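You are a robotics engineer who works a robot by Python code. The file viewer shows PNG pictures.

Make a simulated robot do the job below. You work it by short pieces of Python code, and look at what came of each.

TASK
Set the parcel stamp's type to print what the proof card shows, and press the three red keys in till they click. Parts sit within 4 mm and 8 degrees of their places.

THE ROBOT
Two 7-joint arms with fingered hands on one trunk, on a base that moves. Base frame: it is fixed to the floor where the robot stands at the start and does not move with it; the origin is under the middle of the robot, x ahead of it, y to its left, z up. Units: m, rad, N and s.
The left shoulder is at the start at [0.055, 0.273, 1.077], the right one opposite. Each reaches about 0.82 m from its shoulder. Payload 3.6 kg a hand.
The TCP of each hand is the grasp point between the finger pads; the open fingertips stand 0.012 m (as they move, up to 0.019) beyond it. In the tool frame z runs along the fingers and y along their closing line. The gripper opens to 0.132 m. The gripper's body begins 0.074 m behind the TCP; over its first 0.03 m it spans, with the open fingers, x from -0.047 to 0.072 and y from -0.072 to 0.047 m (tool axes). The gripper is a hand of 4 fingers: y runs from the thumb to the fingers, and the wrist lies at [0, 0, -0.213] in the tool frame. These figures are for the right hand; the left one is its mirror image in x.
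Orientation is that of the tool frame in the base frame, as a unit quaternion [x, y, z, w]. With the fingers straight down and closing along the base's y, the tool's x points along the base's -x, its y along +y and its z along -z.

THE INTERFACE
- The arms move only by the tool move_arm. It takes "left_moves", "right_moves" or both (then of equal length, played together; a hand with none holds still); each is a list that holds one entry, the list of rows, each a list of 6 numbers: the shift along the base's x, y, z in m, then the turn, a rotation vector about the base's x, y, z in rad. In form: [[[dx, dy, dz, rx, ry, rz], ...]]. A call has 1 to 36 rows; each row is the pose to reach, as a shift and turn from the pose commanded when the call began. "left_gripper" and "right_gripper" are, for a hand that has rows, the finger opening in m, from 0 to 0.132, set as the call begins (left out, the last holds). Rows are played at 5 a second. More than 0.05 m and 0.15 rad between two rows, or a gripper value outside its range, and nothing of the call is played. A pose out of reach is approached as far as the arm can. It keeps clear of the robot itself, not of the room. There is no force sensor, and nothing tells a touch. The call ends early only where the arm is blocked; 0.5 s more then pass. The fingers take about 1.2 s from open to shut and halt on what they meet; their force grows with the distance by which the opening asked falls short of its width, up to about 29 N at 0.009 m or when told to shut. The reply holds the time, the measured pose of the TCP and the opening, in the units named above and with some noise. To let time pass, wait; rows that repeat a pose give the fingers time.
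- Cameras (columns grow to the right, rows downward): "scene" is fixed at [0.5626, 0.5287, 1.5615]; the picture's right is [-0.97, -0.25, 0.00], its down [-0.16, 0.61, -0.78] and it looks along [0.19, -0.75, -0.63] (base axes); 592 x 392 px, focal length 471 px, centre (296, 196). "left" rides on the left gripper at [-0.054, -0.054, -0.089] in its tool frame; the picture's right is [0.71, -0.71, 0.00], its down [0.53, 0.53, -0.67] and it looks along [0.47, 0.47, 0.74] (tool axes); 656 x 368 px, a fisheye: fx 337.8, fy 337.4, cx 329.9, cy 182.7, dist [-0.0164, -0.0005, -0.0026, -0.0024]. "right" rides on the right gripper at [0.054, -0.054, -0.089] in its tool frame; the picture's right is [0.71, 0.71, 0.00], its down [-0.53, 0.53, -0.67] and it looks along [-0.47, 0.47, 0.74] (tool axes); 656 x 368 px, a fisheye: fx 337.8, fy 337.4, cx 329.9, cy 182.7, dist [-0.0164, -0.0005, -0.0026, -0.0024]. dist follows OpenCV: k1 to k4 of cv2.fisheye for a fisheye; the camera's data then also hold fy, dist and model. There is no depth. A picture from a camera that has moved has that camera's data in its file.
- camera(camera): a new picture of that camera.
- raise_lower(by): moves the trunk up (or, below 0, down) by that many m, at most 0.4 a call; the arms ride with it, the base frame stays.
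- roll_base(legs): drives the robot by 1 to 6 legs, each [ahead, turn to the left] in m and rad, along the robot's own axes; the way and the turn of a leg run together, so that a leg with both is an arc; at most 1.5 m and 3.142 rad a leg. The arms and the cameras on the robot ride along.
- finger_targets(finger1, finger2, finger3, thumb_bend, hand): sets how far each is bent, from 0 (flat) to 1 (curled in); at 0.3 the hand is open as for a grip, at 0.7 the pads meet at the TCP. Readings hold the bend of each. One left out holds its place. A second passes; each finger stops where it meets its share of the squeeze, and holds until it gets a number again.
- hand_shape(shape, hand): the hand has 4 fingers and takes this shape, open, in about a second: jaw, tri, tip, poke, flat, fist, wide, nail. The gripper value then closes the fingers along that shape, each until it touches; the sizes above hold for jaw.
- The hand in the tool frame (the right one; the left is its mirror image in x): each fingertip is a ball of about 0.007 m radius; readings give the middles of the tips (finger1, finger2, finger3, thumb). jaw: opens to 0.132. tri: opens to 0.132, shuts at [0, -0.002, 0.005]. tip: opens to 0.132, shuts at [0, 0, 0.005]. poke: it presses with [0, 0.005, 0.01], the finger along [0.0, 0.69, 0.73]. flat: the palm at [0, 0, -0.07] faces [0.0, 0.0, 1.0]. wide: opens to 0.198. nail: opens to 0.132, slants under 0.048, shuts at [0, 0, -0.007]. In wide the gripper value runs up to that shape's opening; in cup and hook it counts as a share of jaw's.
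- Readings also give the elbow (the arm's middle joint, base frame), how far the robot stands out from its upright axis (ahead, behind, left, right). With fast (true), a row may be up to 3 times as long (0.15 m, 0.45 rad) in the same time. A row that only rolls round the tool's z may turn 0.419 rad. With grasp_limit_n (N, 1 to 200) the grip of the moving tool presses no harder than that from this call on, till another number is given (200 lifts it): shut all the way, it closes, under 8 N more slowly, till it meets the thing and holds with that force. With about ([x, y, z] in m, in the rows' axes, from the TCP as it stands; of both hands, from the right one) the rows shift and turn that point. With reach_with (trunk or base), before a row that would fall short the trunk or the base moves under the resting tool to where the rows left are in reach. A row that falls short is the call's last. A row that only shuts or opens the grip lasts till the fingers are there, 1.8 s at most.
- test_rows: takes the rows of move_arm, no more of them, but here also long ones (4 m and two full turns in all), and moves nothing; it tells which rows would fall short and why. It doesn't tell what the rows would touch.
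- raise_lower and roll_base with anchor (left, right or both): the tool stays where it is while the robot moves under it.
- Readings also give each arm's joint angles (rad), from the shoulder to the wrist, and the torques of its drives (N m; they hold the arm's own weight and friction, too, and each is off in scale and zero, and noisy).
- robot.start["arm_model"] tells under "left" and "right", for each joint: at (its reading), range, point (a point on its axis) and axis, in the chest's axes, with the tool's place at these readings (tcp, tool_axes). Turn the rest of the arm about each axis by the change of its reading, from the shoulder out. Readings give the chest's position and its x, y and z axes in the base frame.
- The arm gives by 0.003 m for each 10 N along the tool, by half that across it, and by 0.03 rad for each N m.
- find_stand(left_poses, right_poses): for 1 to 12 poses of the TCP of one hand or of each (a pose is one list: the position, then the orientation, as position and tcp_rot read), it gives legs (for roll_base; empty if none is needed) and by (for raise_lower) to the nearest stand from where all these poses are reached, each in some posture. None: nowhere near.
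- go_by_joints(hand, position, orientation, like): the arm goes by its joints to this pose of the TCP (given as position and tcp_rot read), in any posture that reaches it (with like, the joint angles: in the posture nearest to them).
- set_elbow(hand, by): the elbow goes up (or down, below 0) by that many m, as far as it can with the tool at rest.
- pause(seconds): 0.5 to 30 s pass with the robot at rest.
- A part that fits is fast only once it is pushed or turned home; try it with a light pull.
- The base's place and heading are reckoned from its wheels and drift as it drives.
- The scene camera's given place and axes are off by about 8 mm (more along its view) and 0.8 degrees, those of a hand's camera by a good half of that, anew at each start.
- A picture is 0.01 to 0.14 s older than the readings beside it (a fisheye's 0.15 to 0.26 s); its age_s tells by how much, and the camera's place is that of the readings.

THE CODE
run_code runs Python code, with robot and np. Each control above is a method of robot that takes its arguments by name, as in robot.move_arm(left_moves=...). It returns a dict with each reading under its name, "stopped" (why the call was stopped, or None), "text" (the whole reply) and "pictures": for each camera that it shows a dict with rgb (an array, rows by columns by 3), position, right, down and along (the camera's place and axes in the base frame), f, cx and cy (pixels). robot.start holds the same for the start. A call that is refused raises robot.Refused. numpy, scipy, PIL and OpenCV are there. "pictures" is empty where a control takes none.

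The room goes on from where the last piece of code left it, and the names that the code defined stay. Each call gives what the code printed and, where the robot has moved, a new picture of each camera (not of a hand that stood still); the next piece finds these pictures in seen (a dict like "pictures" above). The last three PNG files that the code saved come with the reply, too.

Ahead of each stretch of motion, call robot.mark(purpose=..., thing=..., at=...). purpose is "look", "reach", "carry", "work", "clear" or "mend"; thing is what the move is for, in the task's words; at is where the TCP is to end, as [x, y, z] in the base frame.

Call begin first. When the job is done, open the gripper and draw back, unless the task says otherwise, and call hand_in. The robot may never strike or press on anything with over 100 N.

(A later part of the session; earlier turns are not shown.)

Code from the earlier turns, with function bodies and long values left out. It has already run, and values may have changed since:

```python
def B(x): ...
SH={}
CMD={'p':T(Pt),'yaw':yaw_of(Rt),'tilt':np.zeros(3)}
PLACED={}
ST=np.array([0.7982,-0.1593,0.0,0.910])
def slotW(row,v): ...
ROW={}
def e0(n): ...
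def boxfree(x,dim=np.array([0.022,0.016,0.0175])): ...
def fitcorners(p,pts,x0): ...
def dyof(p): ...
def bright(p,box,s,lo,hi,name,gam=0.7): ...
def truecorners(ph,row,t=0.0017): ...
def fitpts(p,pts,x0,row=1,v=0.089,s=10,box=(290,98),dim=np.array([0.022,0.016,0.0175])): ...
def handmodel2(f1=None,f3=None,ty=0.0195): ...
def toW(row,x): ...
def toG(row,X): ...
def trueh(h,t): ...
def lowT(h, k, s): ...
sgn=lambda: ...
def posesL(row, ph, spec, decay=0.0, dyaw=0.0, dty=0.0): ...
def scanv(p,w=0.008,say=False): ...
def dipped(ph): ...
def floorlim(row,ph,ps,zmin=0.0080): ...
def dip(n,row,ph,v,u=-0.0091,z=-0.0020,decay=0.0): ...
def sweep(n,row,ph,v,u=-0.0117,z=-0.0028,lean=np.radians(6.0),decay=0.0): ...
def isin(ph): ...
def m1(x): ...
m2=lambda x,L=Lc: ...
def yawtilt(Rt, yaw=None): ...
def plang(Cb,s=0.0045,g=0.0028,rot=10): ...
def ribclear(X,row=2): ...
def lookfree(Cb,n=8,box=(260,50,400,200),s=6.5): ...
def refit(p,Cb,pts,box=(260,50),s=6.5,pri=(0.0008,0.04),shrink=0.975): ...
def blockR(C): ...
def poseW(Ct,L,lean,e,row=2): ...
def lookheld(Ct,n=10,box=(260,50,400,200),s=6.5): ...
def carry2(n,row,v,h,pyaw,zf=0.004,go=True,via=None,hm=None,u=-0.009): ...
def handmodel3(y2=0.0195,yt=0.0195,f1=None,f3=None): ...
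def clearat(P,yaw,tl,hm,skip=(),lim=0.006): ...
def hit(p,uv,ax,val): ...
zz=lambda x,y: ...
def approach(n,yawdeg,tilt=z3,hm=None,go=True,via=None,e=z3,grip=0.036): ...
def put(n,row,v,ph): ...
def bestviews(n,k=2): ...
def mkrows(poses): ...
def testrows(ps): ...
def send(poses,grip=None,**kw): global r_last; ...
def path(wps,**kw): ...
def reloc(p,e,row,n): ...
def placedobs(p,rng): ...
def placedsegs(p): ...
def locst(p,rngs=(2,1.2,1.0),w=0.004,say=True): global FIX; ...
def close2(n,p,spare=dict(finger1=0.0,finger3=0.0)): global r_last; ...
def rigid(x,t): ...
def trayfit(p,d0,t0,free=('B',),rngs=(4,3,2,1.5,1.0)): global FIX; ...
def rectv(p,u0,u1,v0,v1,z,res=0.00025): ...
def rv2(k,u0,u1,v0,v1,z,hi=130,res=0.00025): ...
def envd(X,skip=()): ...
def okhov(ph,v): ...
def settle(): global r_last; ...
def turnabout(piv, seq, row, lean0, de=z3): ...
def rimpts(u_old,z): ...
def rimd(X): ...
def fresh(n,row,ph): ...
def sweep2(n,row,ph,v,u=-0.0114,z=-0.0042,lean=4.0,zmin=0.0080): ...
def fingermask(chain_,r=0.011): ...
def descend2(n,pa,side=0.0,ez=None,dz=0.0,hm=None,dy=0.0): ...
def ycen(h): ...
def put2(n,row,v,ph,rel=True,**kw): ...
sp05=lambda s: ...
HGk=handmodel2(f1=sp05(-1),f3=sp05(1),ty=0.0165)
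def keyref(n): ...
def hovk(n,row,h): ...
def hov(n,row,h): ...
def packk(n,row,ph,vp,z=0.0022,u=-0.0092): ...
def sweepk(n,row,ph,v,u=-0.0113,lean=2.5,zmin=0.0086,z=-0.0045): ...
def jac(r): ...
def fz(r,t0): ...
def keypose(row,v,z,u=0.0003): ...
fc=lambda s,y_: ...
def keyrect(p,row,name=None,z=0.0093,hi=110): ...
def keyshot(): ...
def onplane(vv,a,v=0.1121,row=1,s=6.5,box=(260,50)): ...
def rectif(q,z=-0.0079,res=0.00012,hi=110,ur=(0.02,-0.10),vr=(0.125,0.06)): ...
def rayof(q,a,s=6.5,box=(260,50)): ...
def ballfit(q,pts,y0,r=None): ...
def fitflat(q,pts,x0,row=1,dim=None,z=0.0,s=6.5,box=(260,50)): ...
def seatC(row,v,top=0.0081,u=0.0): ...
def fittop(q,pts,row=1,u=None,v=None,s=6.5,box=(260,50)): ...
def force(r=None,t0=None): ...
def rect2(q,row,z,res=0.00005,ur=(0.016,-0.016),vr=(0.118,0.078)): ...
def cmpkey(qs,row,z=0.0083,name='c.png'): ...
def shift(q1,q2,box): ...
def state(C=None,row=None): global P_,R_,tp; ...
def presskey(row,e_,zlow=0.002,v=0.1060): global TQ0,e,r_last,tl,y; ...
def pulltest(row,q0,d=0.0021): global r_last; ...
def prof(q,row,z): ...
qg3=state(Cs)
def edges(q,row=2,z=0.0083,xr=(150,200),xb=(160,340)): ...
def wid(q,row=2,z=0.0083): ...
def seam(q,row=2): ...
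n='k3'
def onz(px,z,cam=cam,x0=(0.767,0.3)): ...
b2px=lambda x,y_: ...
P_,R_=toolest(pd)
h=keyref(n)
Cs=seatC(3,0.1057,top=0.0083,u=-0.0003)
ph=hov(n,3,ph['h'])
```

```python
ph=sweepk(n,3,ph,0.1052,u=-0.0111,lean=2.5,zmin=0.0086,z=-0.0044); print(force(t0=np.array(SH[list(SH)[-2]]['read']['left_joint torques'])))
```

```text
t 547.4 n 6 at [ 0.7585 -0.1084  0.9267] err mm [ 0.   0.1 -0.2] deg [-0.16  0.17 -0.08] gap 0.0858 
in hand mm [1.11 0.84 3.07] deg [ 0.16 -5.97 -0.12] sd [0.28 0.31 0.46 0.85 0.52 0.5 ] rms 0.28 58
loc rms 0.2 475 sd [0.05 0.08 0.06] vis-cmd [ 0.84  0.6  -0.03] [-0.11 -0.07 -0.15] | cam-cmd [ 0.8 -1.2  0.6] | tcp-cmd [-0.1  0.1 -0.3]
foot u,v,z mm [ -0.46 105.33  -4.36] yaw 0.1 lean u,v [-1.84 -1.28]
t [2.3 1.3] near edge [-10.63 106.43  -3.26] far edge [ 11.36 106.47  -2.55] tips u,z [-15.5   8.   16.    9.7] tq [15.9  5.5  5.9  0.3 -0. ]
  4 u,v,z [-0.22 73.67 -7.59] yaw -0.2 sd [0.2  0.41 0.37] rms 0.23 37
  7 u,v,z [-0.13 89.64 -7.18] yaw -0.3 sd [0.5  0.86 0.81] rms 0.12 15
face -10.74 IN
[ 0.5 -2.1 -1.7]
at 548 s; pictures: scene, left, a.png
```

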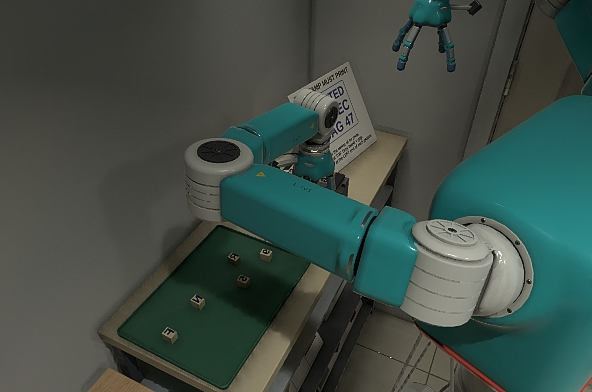

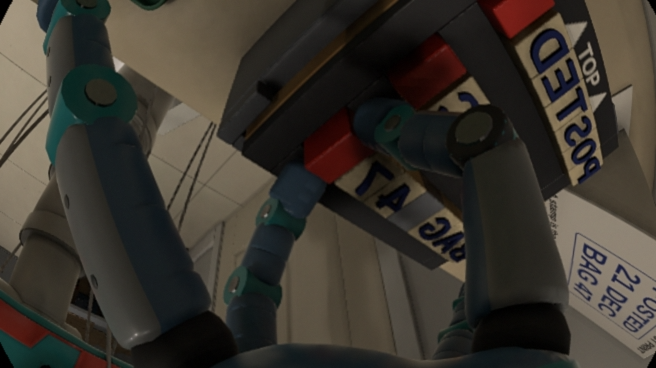

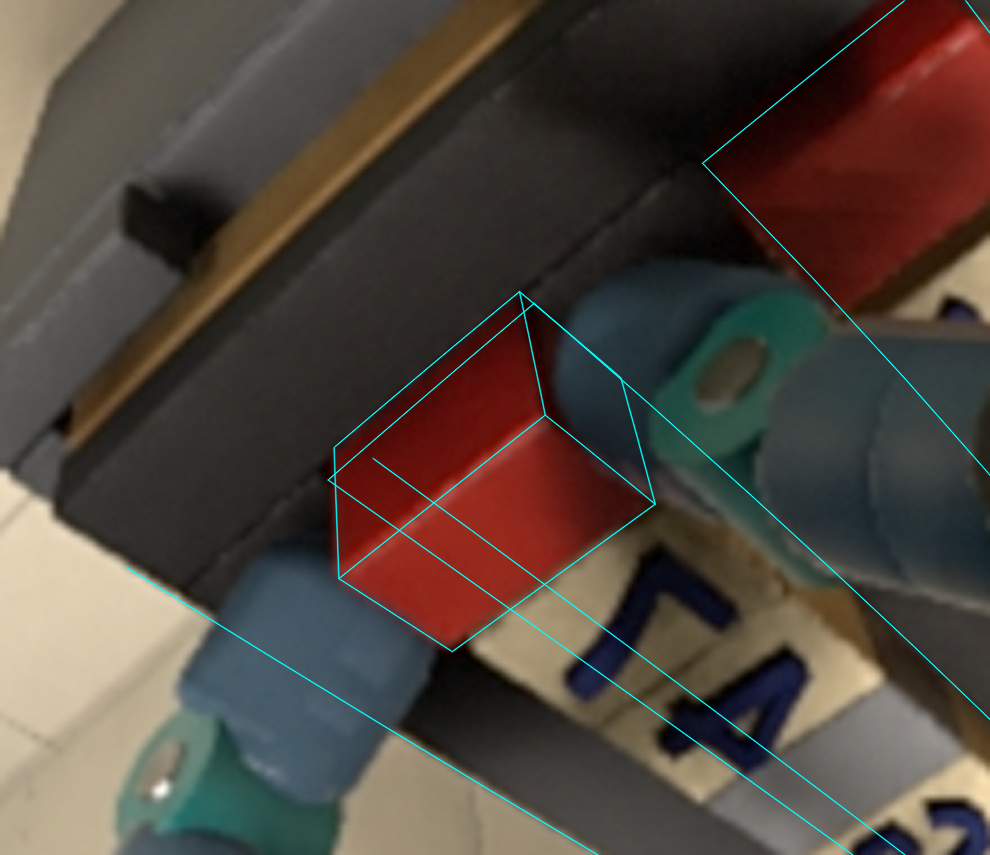

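```python
c=CMD['p'].copy(); y=CMD['yaw']; tl=CMD['tilt']+[-0.028,0,0]
send([(c+[0.0001,-0.0005,-0.0005],y,tl)])
robot.mark(purpose='clear',thing='red key',at=[float(x) for x in B(CMD['p'])])
r_last=robot.finger_targets(hand='left',finger2=0.624,thumb_bend=0.633); TQ0=np.array(r_last['left_joint torques'])
qh1=state(Cs); cmpkey([qh1],3); print(wid(qh1,3),seam(qh1,3),edges(qh1,3,xr=(150,185)))
```

```text
t 548.5 n 1 at [ 0.7588 -0.1083  0.9254] err mm [ 0.2  0.8 -1. ] deg [-0.05 -0.04 -0.07] gap 0.0863 
loc rms 0.2 464 sd [0.05 0.08 0.06] vis-cmd [-0.2   0.37  0.02] [-0.14 -0.16 -0.12] | cam-cmd [-1.1 -1.   1.1] | tcp-cmd [-0.1  0.4 -0.6]
fingers [[0.0182, 0.006], [-0.0176, 0.0053]] tool [ -1.1 105.6  14.2] tips [[-19.3, 105.7, 8.1], [16.5, 106.1, 8.9]] fz 0.0
[128.  565.8 437.8 127.1 565.9 438.8] [113.4  113.53] [130.5 566.9 436.3 119.1 380.8 261.7 439.8 110.9 566.9 456. ]
at 550 s; pictures: scene, a.png, b.png, c.png
```

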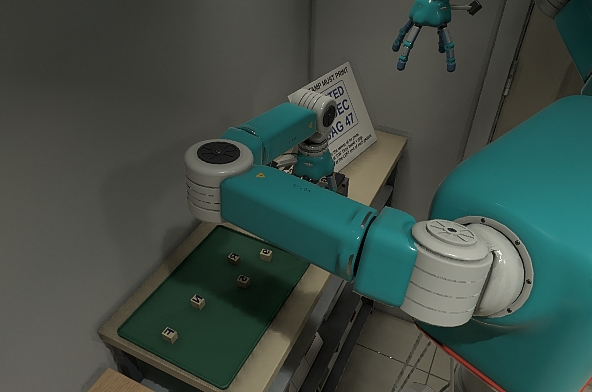

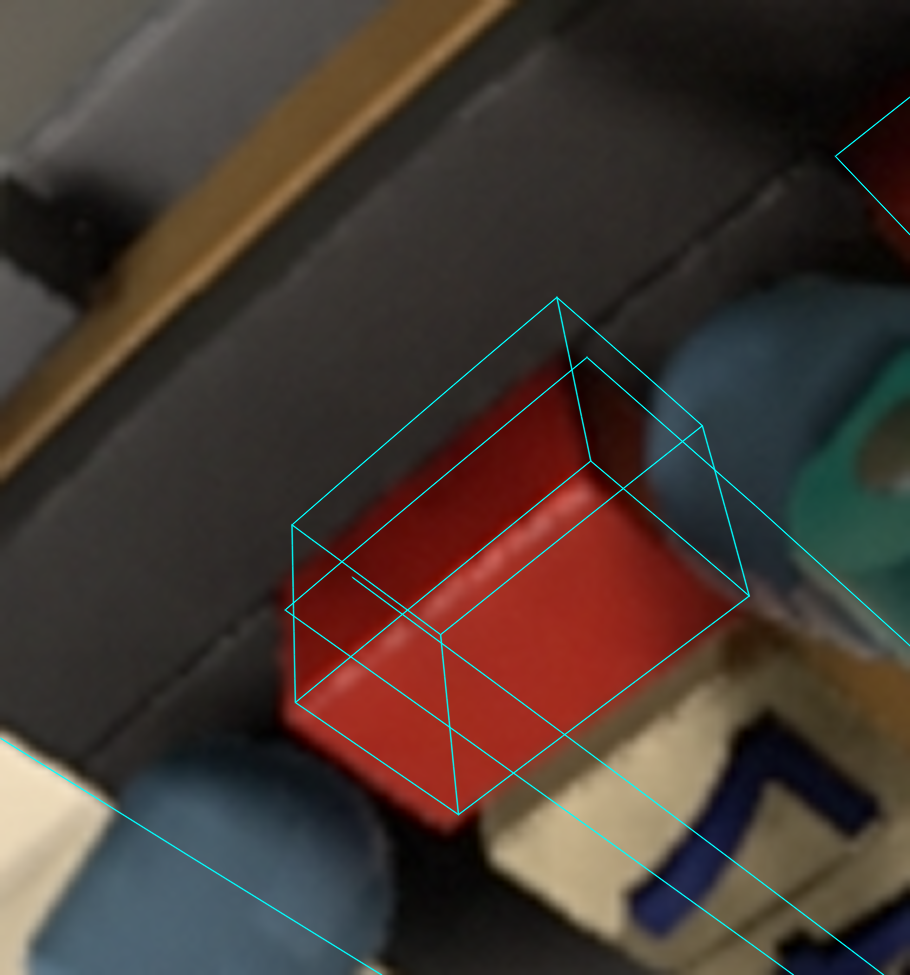

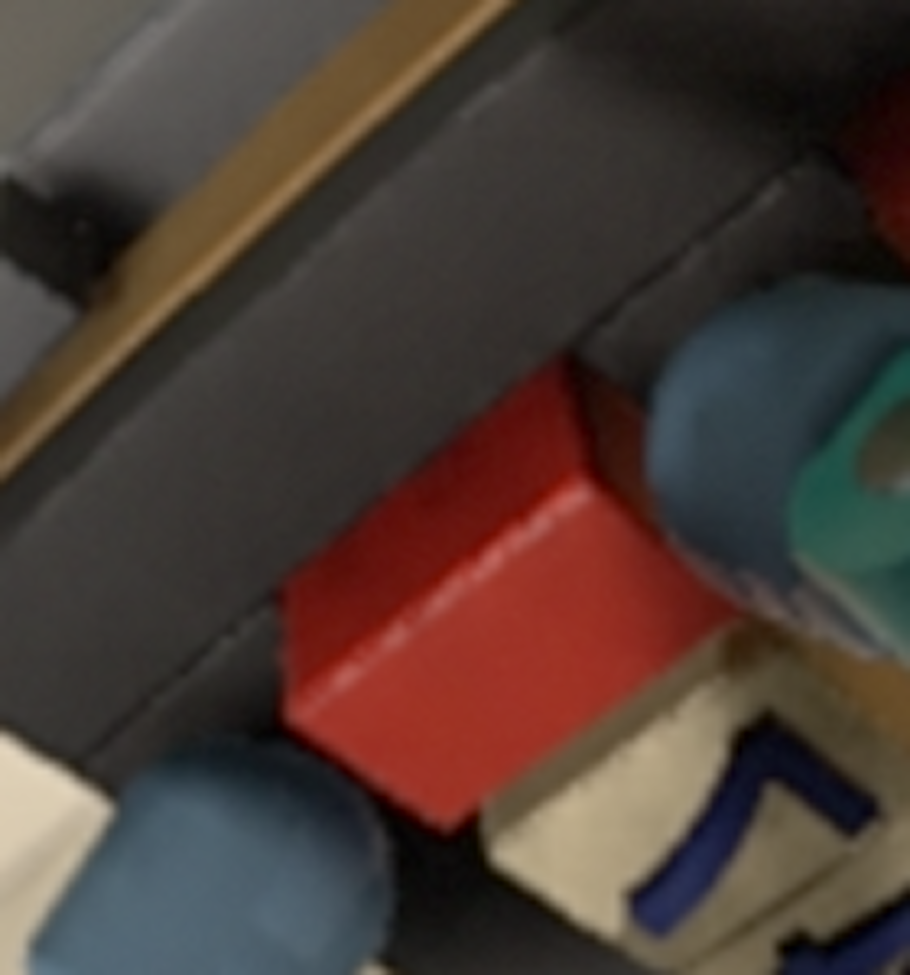

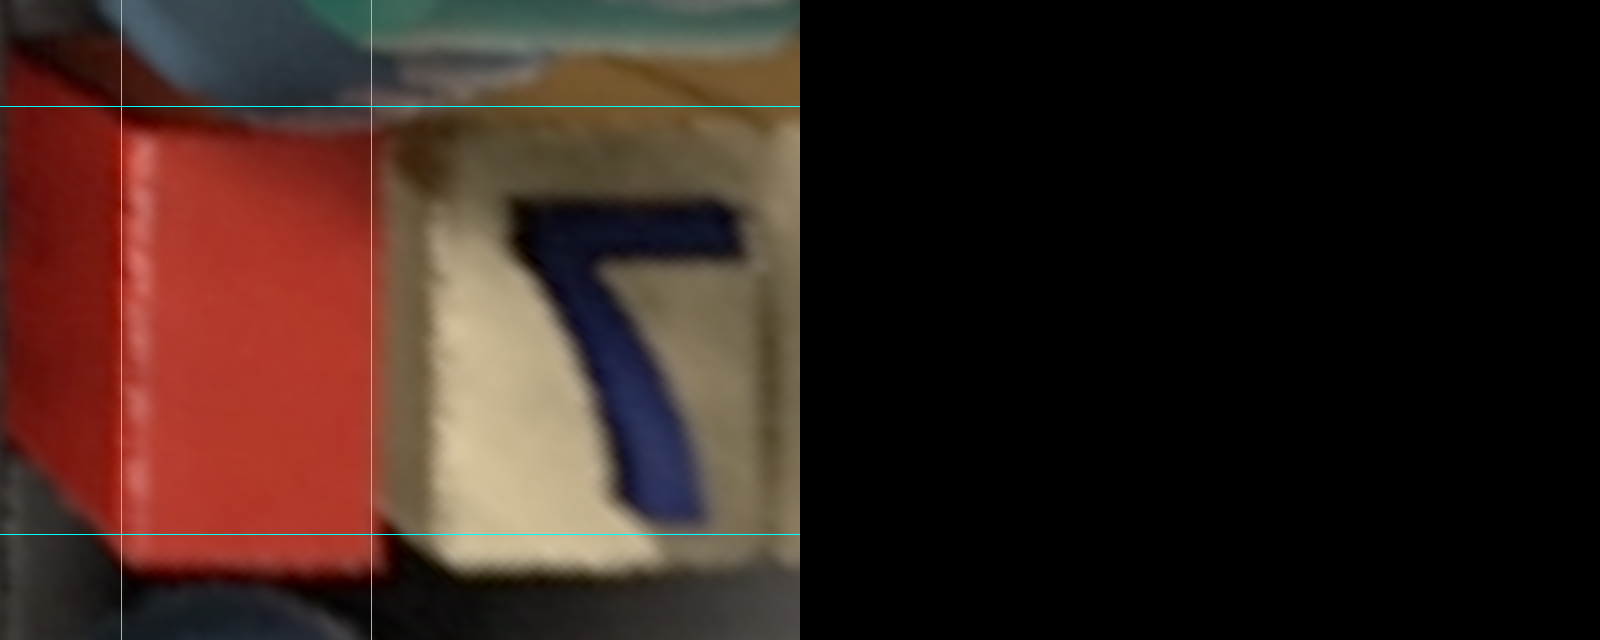

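```python
qx,kp=presskey(3,[0.0002,0,0],zlow=0.0035)
robot.mark(purpose='clear',thing='red key',at=[float(x) for x in B(toW(3,[0,0.106,0.0245]))])
send([kp(z) for z in (0.008,0.015,0.021,0.0245)])
r_last=robot.finger_targets(hand='left',finger2=0.622,thumb_bend=0.629)
qh2=state(Cs); cmpkey([qh1,qh2],3)
def kmeas(q,row):
    ed=edges(q,row,xr=(150,185)); s=seam(q,row); kv=118-(ed[3]+ed[4])/2*0.05; print('wid',wid(q,row),'key-seam',round(kv-s.mean(),2),'type-seam',round(118-ed[6]*0.05-s.mean(),2),'seam',s)
kmeas(qh1,3); kmeas(qh2,3)
```

```text
t 550.8 n 3 at [ 0.7604 -0.1071  0.9386] err mm [1.3 1.1 0.9] deg [-0.23 -0.1   0.08] gap 0.0866 
[0.0004, 0.0068, 0.0051] [-0.0001, -0.0067, 0.0051]
loc rms 0.18 484 sd [0.05 0.07 0.07] vis-cmd [1.38 0.72 0.49] [-0.16 -0.45 -0.06] | cam-cmd [ 0.6 -1.   0.6] | tcp-cmd [1.4 0.9 0.5]
fingers [[0.0068, 0.0051], [-0.0067, 0.0051]] tool [  1.  106.7  26. ] tips [[-5.8, 106.3, 20.8], [7.7, 106.8, 20.9]] fz 0.0
t 553.7 n 8 at [ 0.7587 -0.1098  0.9322] err mm [-1.3 -2.9 16.5] deg [-0.61 -0.39  0.08] gap 0.0848 
F [-4.2  4.4 37.8]
t 555.0 n 4 at [ 0.7587 -0.1092  0.9349] err mm [-0.5 -1.  -1.8] deg [-0.09  0.07  0.01] gap 0.085 
loc rms 0.19 506 sd [0.05 0.07 0.07] vis-cmd [ 1.29 -0.92  0.11] [-0.09 -0.12  0.  ] | cam-cmd [ 1.  -0.8 -0.3] | tcp-cmd [ 0.9 -1.9 -0.6]
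fingers [[0.0205, 0.0051], [-0.0198, 0.0045]] tool [  0.9 105.1  24.6] tips [[-19.6, 104.8, 19.5], [20.7, 104.8, 20.2]] fz 1.9
wid [128.  565.8 437.8 127.1 565.9 438.8] key-seam -7.96 type-seam -17.46 seam [113.4  113.53]
wid [112.2 545.3 433.1 112.1 544.5 432.4] key-seam -7.14 type-seam -16.81 seam [113.16 113.26]
at 556 s; pictures: scene, left, a.png, b.png, c.png
```

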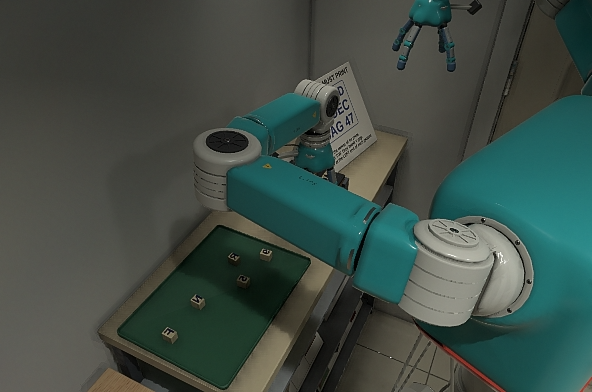

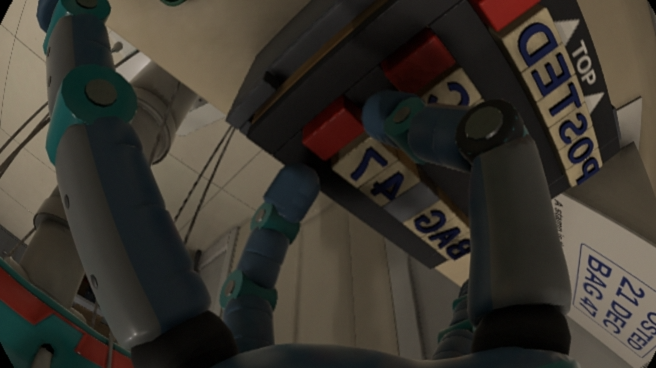

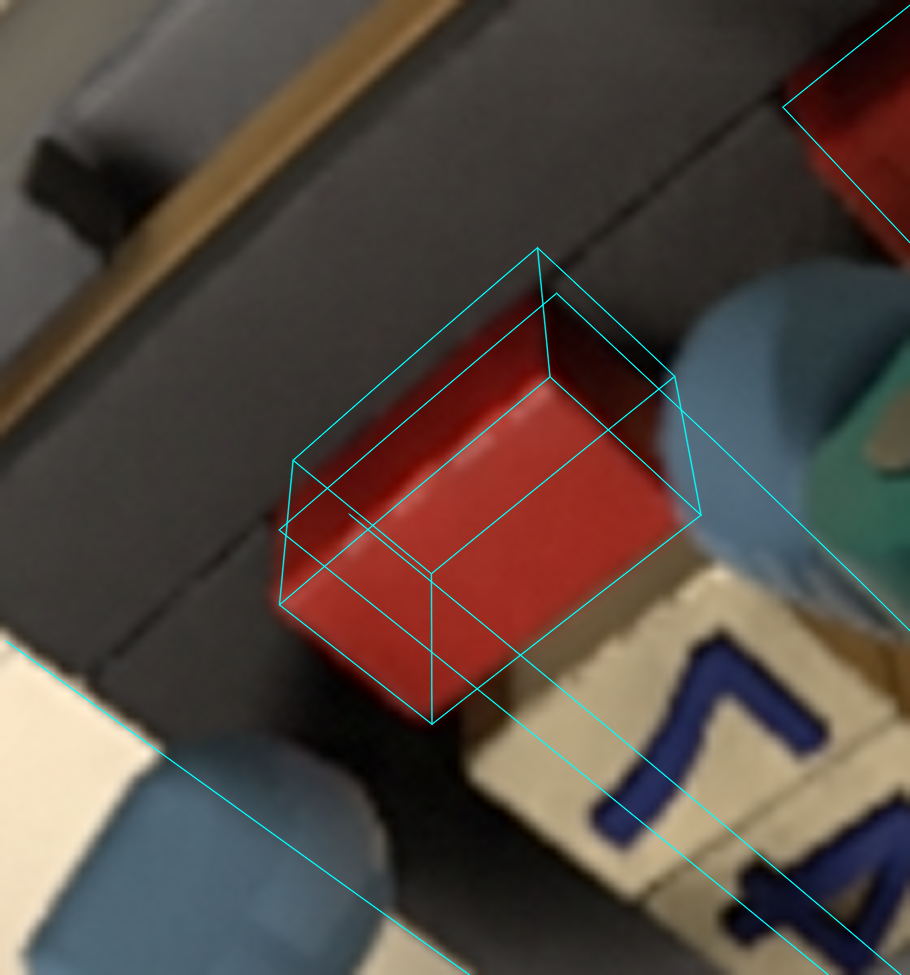

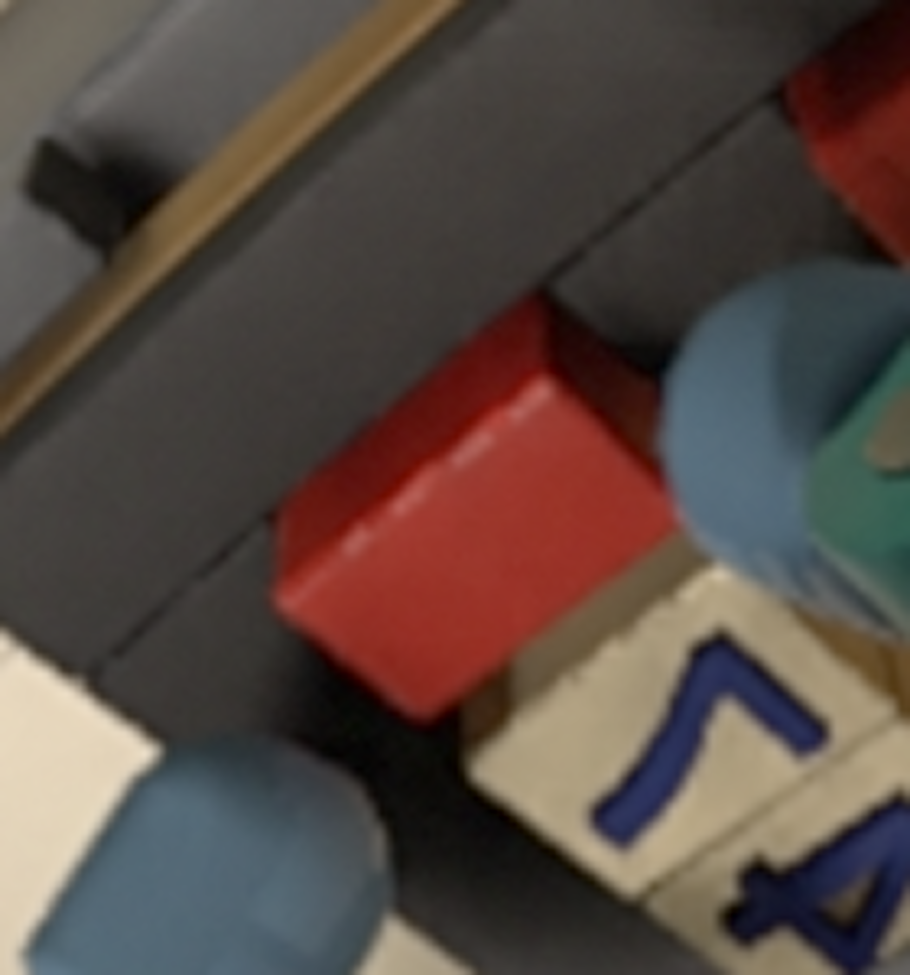

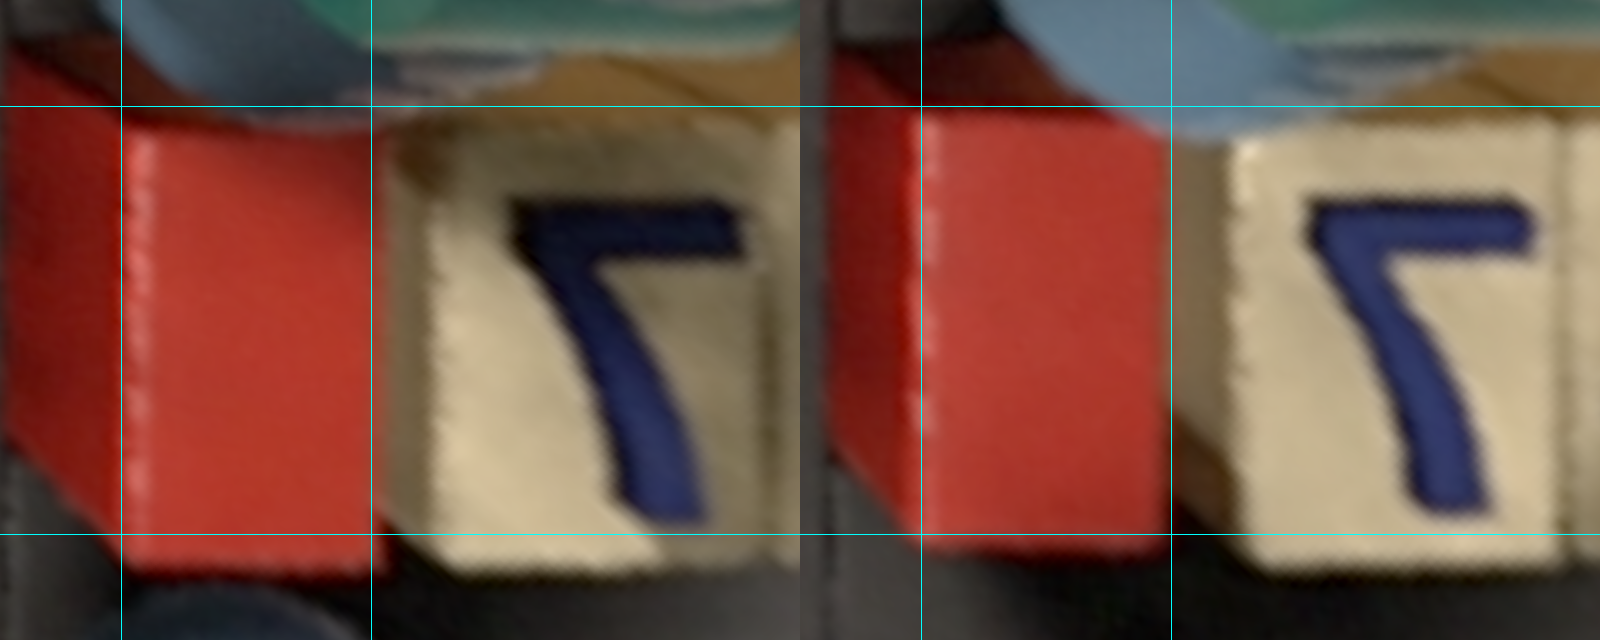

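```python
PLACED['k3']=slotW(3,0.1058); ROW['k3']=3
robot.mark(purpose='work',thing='red key',at=[float(x) for x in B(toW(3,[-0.0004,0.106,0.013]))])
e=np.array([0.0011,-0.0003,0.0002]); tl=np.array([0,0.065,0])
send([(keypose(3,0.1061,0.0205,u=-0.0005),y,tl*0.7),(keypose(3,0.1061,0.0165,u=-0.0005),y,tl),(keypose(3,0.1061,0.0150,u=-0.0005),y,tl)]); settle(); print(force()); qh3=state(Cs); kmeas(qh3,3)
```

```text
t 556.8 n 3 at [ 0.7588 -0.1087  0.9257] err mm [ 0.8 -0.8 -1.3] deg [ 0.14 -0.03  0.08] gap 0.0868 
[0.3 1.3 1.5]
loc rms 0.19 478 sd [0.05 0.07 0.06] vis-cmd [ 1.72  0.03 -0.06] [ 0.26 -0.21  0.02] | cam-cmd [ 1. -1. -0.] | tcp-cmd [ 0.7 -1.  -1.5]
fingers [[0.0205, 0.0051], [-0.0198, 0.0045]] tool [  0.1 106.4  14.7] tips [[-20.4, 105.8, 9.6], [19.9, 105.9, 10.3]] fz 1.1
wid [114.5 547.4 432.9 115.4 548.  432.6] key-seam -7.22 type-seam -16.96 seam [113.35 113.52]
at 557 s; pictures: scene, left, a.png, b.png
```

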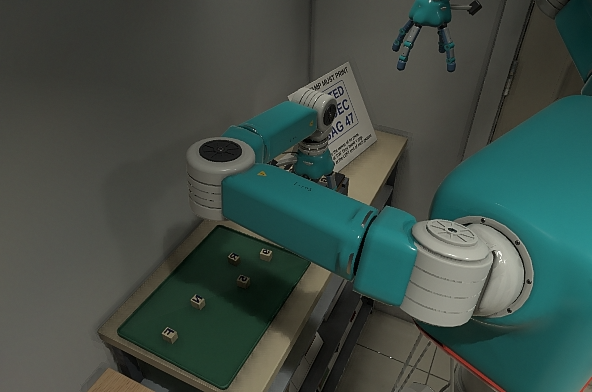

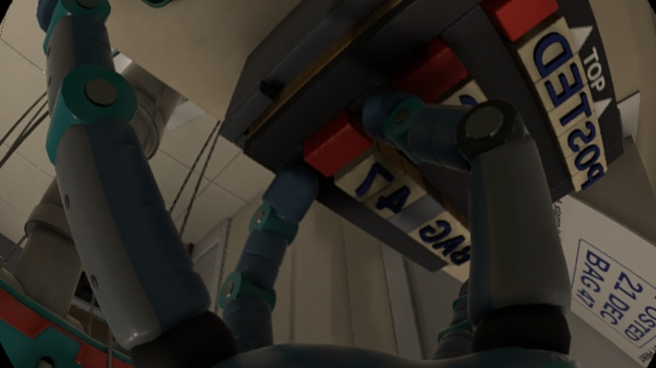

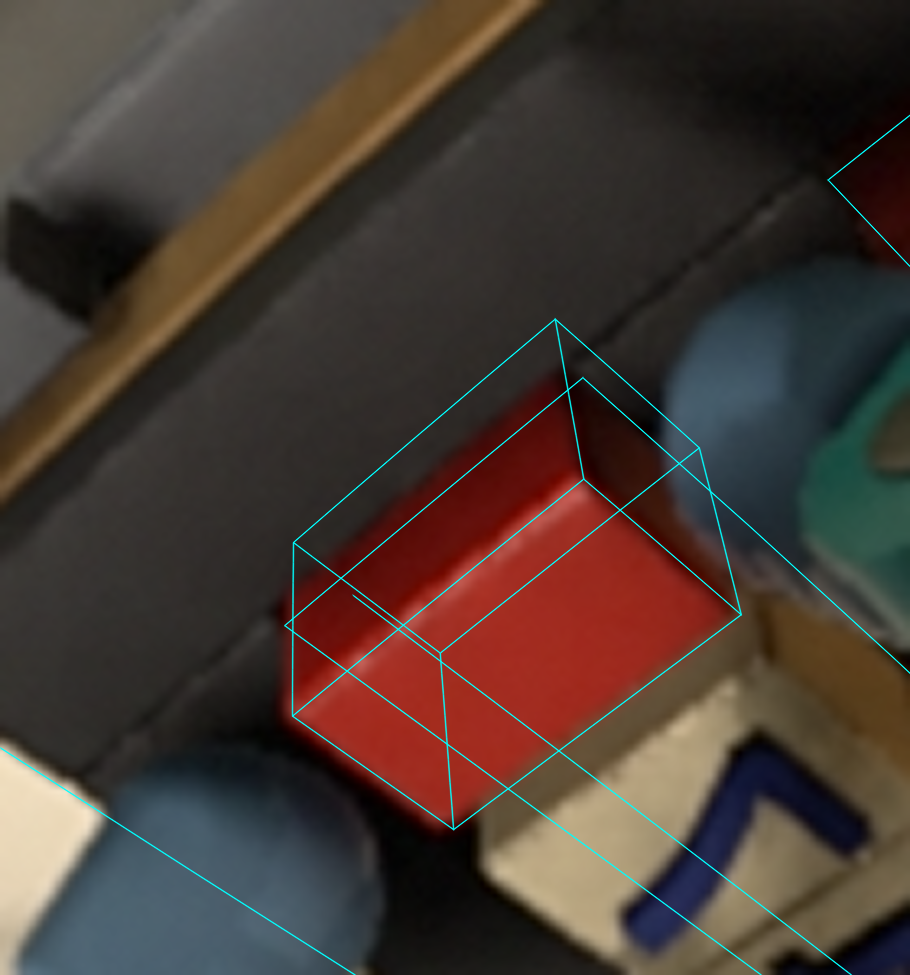

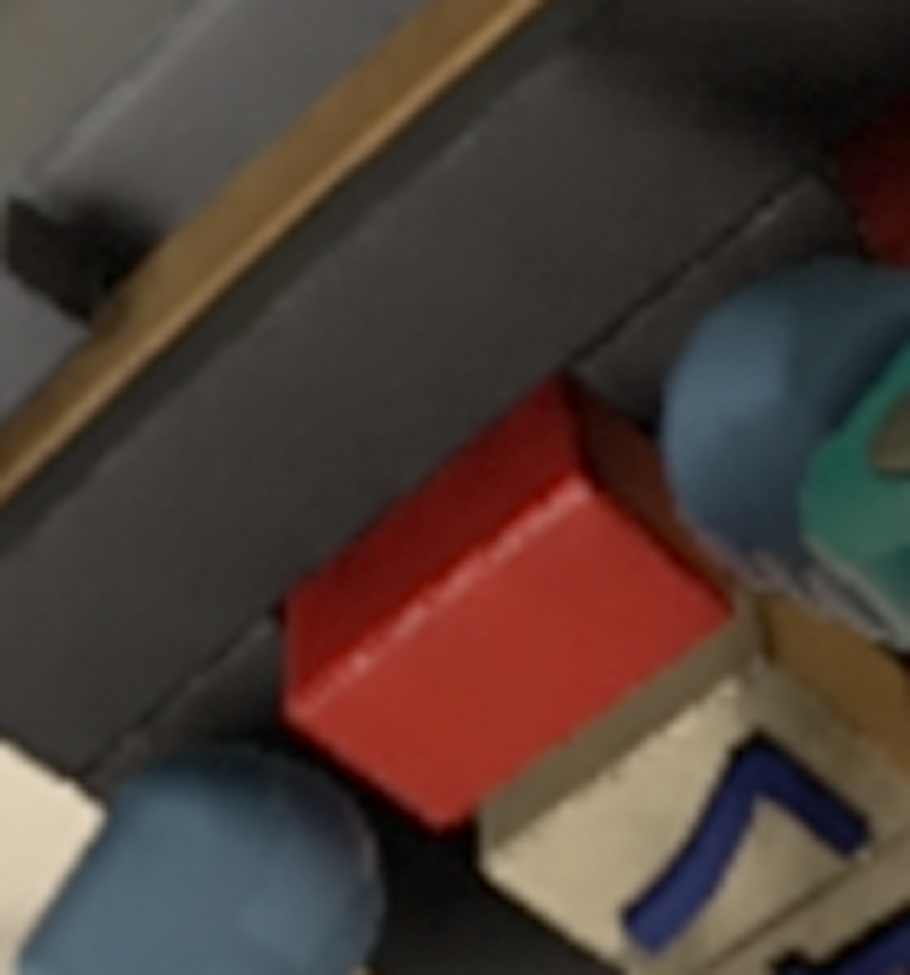

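```python
c=CMD['p'].copy()+[-0.0003,0,-0.0017]; send([(c,y,tl),(c,y,tl)]); qh4=state(Cs); tq0=np.array(r_last['left_joint torques']); g_=toG(3,P_)
print(force())
if abs(g_[0]+0.0005)<0.0006 and abs(g_[1]-0.1062)<0.001 and 0.0124<g_[2]<0.0136:
    send([(c,y,tl)],grip=0.016,grasp_limit_n=3.5); settle(); print('F pinch',force(t0=tq0),r_last['left_fingertips']); qh5=state(Cs); kmeas(qh5,3); cmpkey([qh3,qh5],3)
```

```text
t 557.8 n 2 at [ 0.7575 -0.1101  0.9253] err mm [-0.1 -2.2 -0. ] deg [ 0.14 -0.03  0.08] gap 0.0868 
loc rms 0.18 471 sd [0.05 0.08 0.06] vis-cmd [ 1.8  -0.    1.52] [ 0.24 -0.24  0.03] | cam-cmd [-0.1 -1.1  0.6] | tcp-cmd [-0.1 -2.2 -0. ]
fingers [[0.0205, 0.0051], [-0.0198, 0.0045]] tool [ -0.1 106.4  14.6] tips [[-20.6, 105.8, 9.5], [19.7, 105.8, 10.2]] fz 2.8
[1.6 0.1 2.4]
at 558 s; pictures: scene, a.png, b.png
```

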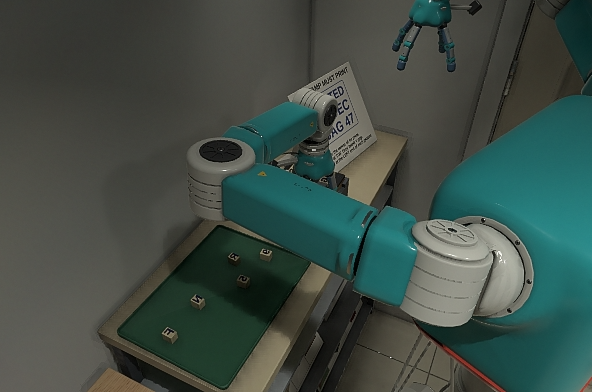

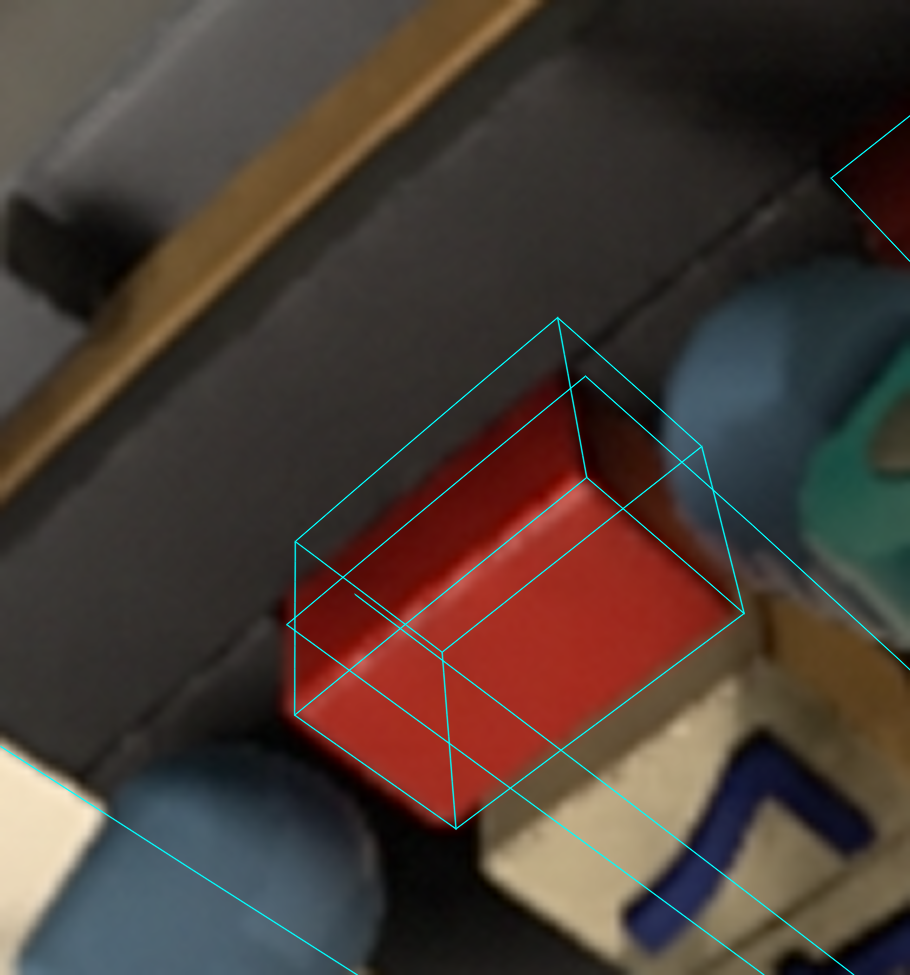

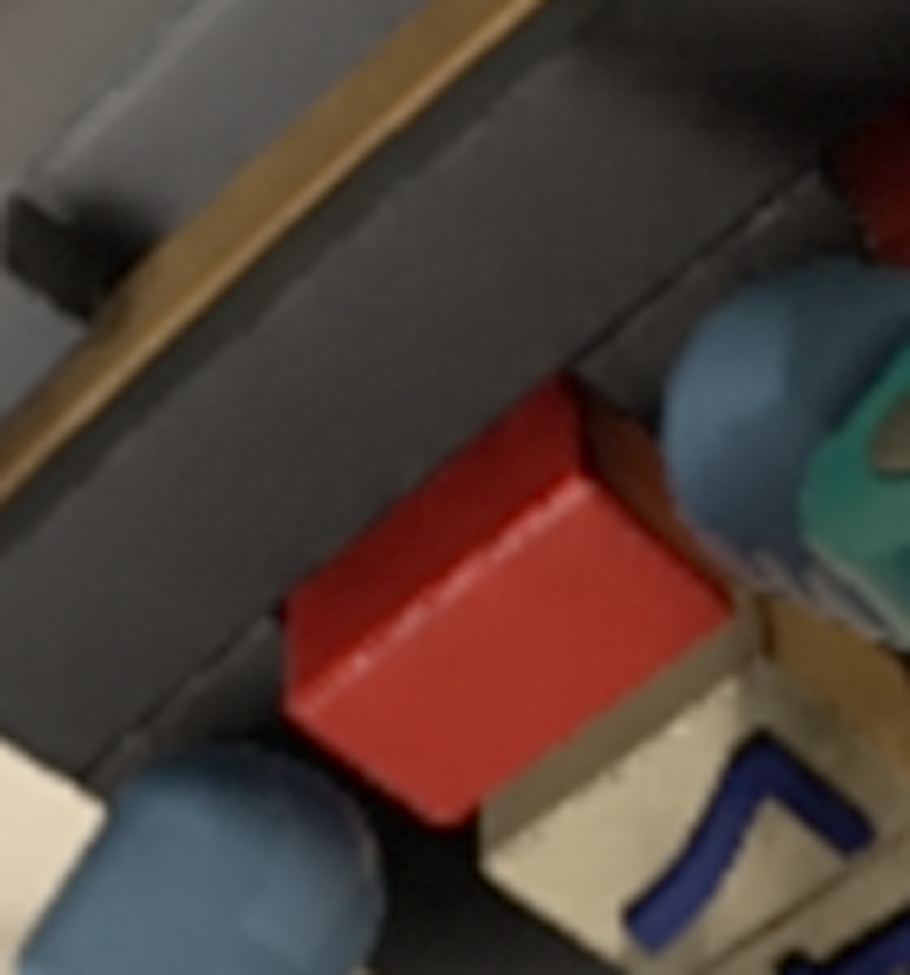

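```python
settle(); qh4=state(Cs); print(force()); bright(qh4,(330,20,480,150),6.5,0,100,'b.png'); cmpkey([qg3,qh2,qh3,qh4],2)
```

```text
loc rms 0.18 448 sd [0.05 0.08 0.06] vis-cmd [ 0.58 -0.3   0.4 ] [ 0.25 -0.27  0.02] | cam-cmd [-0.2 -1.2  0.5] | tcp-cmd [-0.2 -2.2 -0.1]
fingers [[0.0193, 0.0047], [-0.0198, 0.0045]] tool [ -1.3 106.1  13.5] tips [[-20.6, 106.3, 8.7], [18.5, 105.5, 9.1]] fz 3.5
[0.2 1.  3.9]
at 558 s; pictures: scene, a.png, b.png, c.png
```

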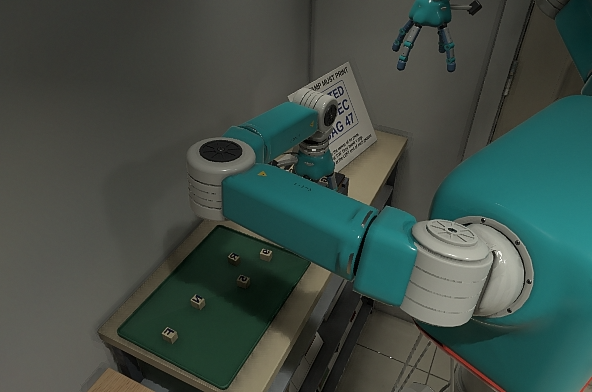

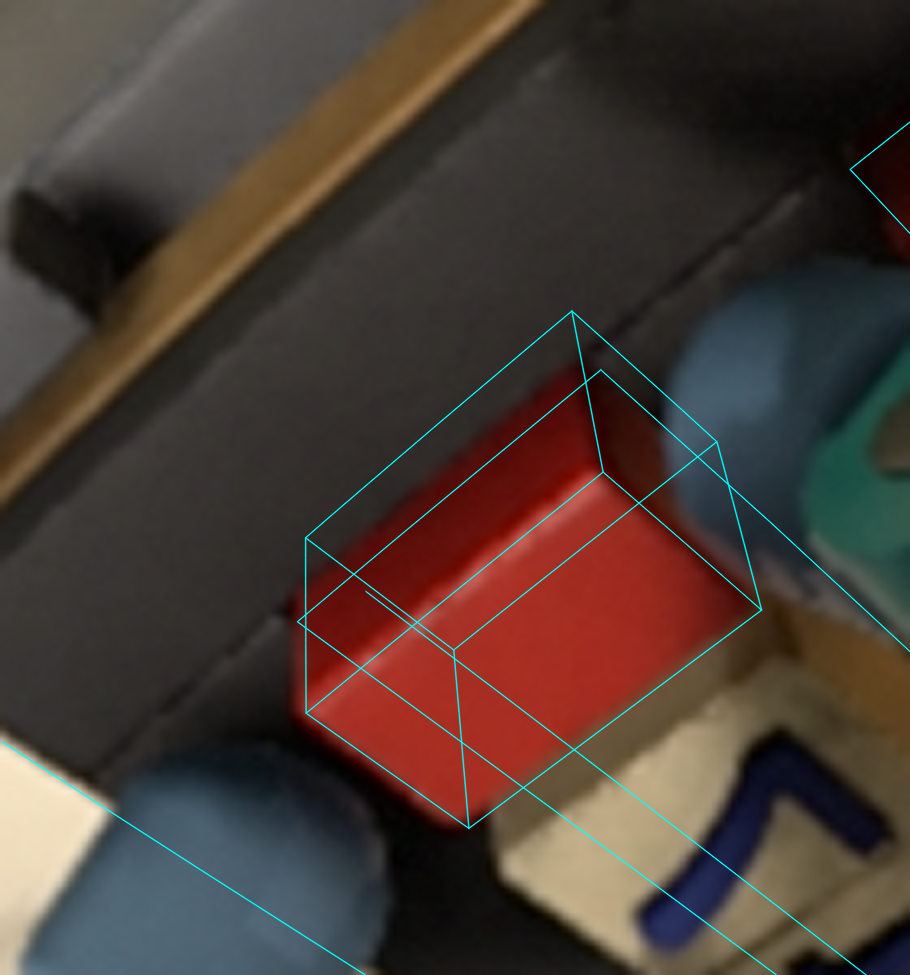

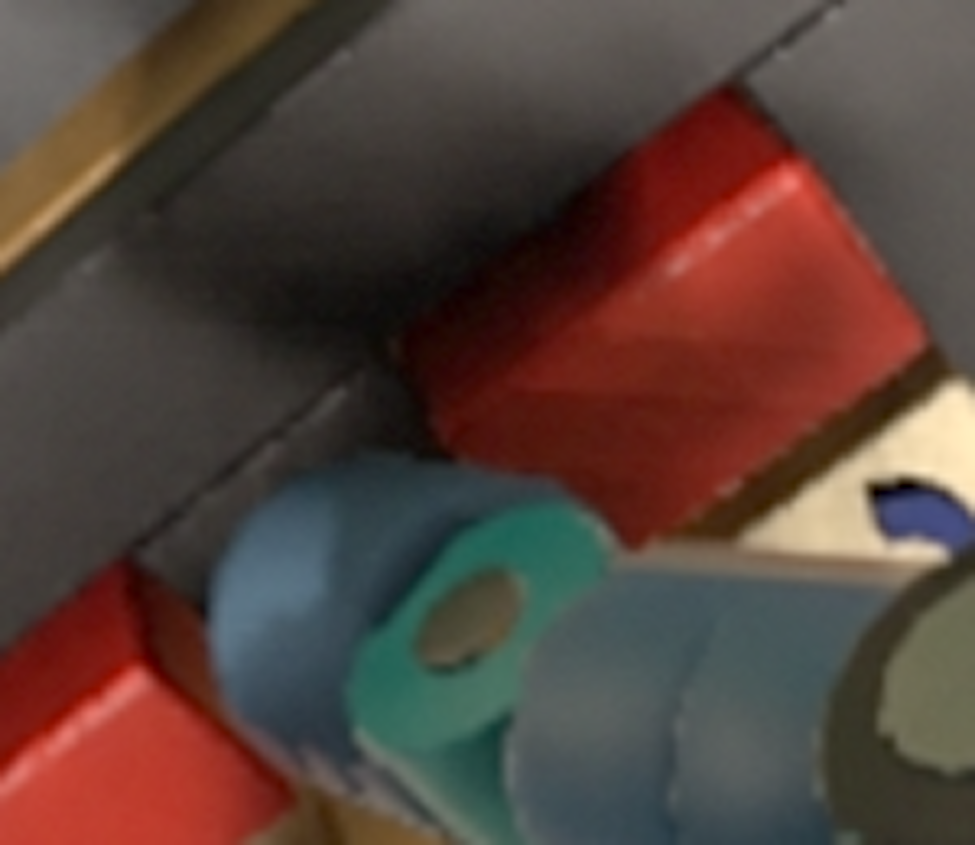

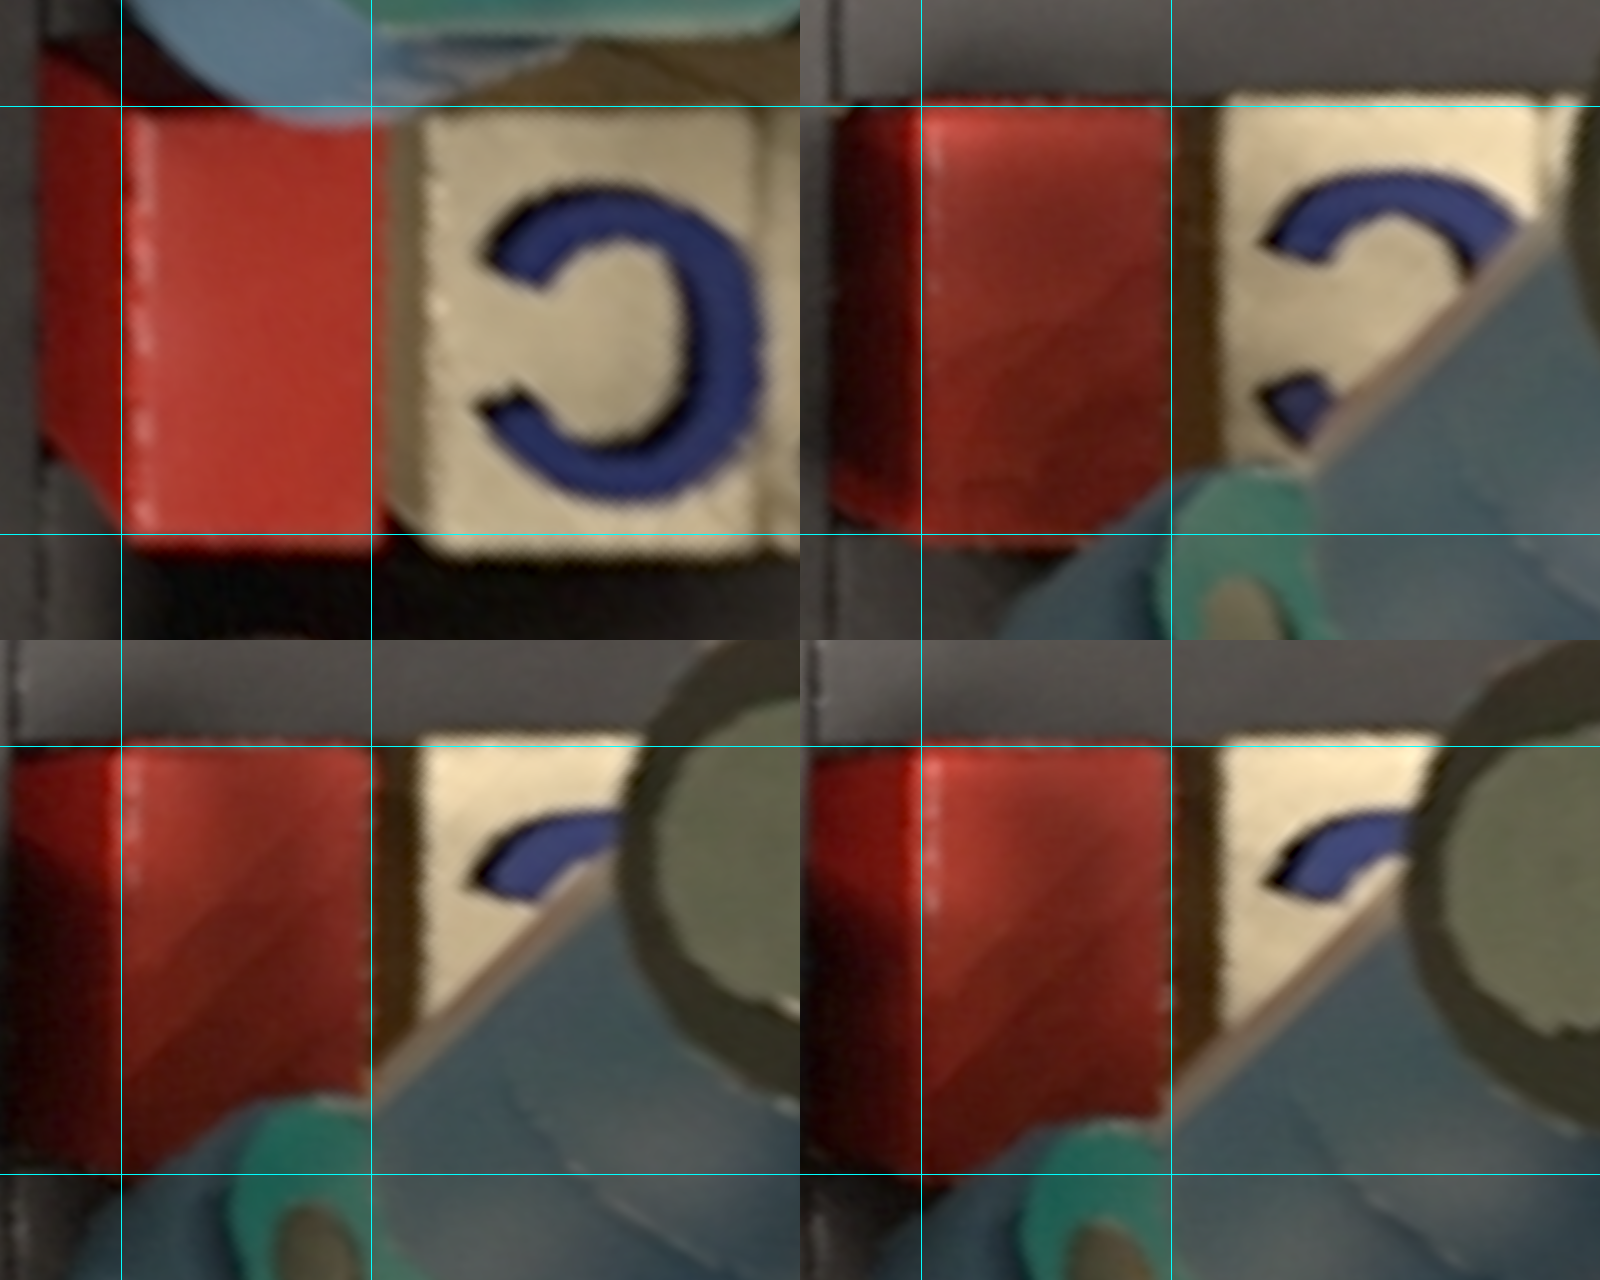

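```python
c=CMD['p'].copy()+[0.0007,0,0.0003]
send([(c,y,tl),(c,y,tl),(c,y,tl)],grip=0.016,grasp_limit_n=3.5); settle(); print('F pinch',force(),force(t0=np.array(qh3['read']['left_joint torques'])),r_last['left_fingertips']); qh5=state(Cs); kmeas(qh5,3); cmpkey([qh3,qh5],3)
```

```text
t 559.4 n 3 at [ 0.759  -0.1088  0.9244] err mm [ 0.7 -1.  -1.2] deg [ 0.14 -0.03  0.08] gap 0.0192 
F pinch [0.9 1.1 5.1] [ 0.6 -0.2  3.6] [[-0.086, 0.0001, -0.002], [-0.0001, 0.0156, 0.005], [0.0851, 0.0004, -0.0011], [-0.0003, -0.0169, 0.0048]]
loc rms 0.19 465 sd [0.05 0.07 0.06] vis-cmd [ 0.79 -0.61  0.09] [ 0.24 -0.31  0.03] | cam-cmd [ 0.8 -1.4  1.1] | tcp-cmd [ 0.6 -1.  -1.1]
fingers [[0.0156, 0.005], [-0.0169, 0.0048]] tool [ -0.4 105.8  13.5] tips [[-16.0, 105.6, 8.4], [16.5, 105.8, 8.8]] fz 4.9
wid [114.1 546.9 432.8 111.1 547.4 436.3] key-seam -7.19 type-seam -17.04 seam [113.36 113.46]
at 560 s; pictures: scene, left, a.png, b.png, c.png
```

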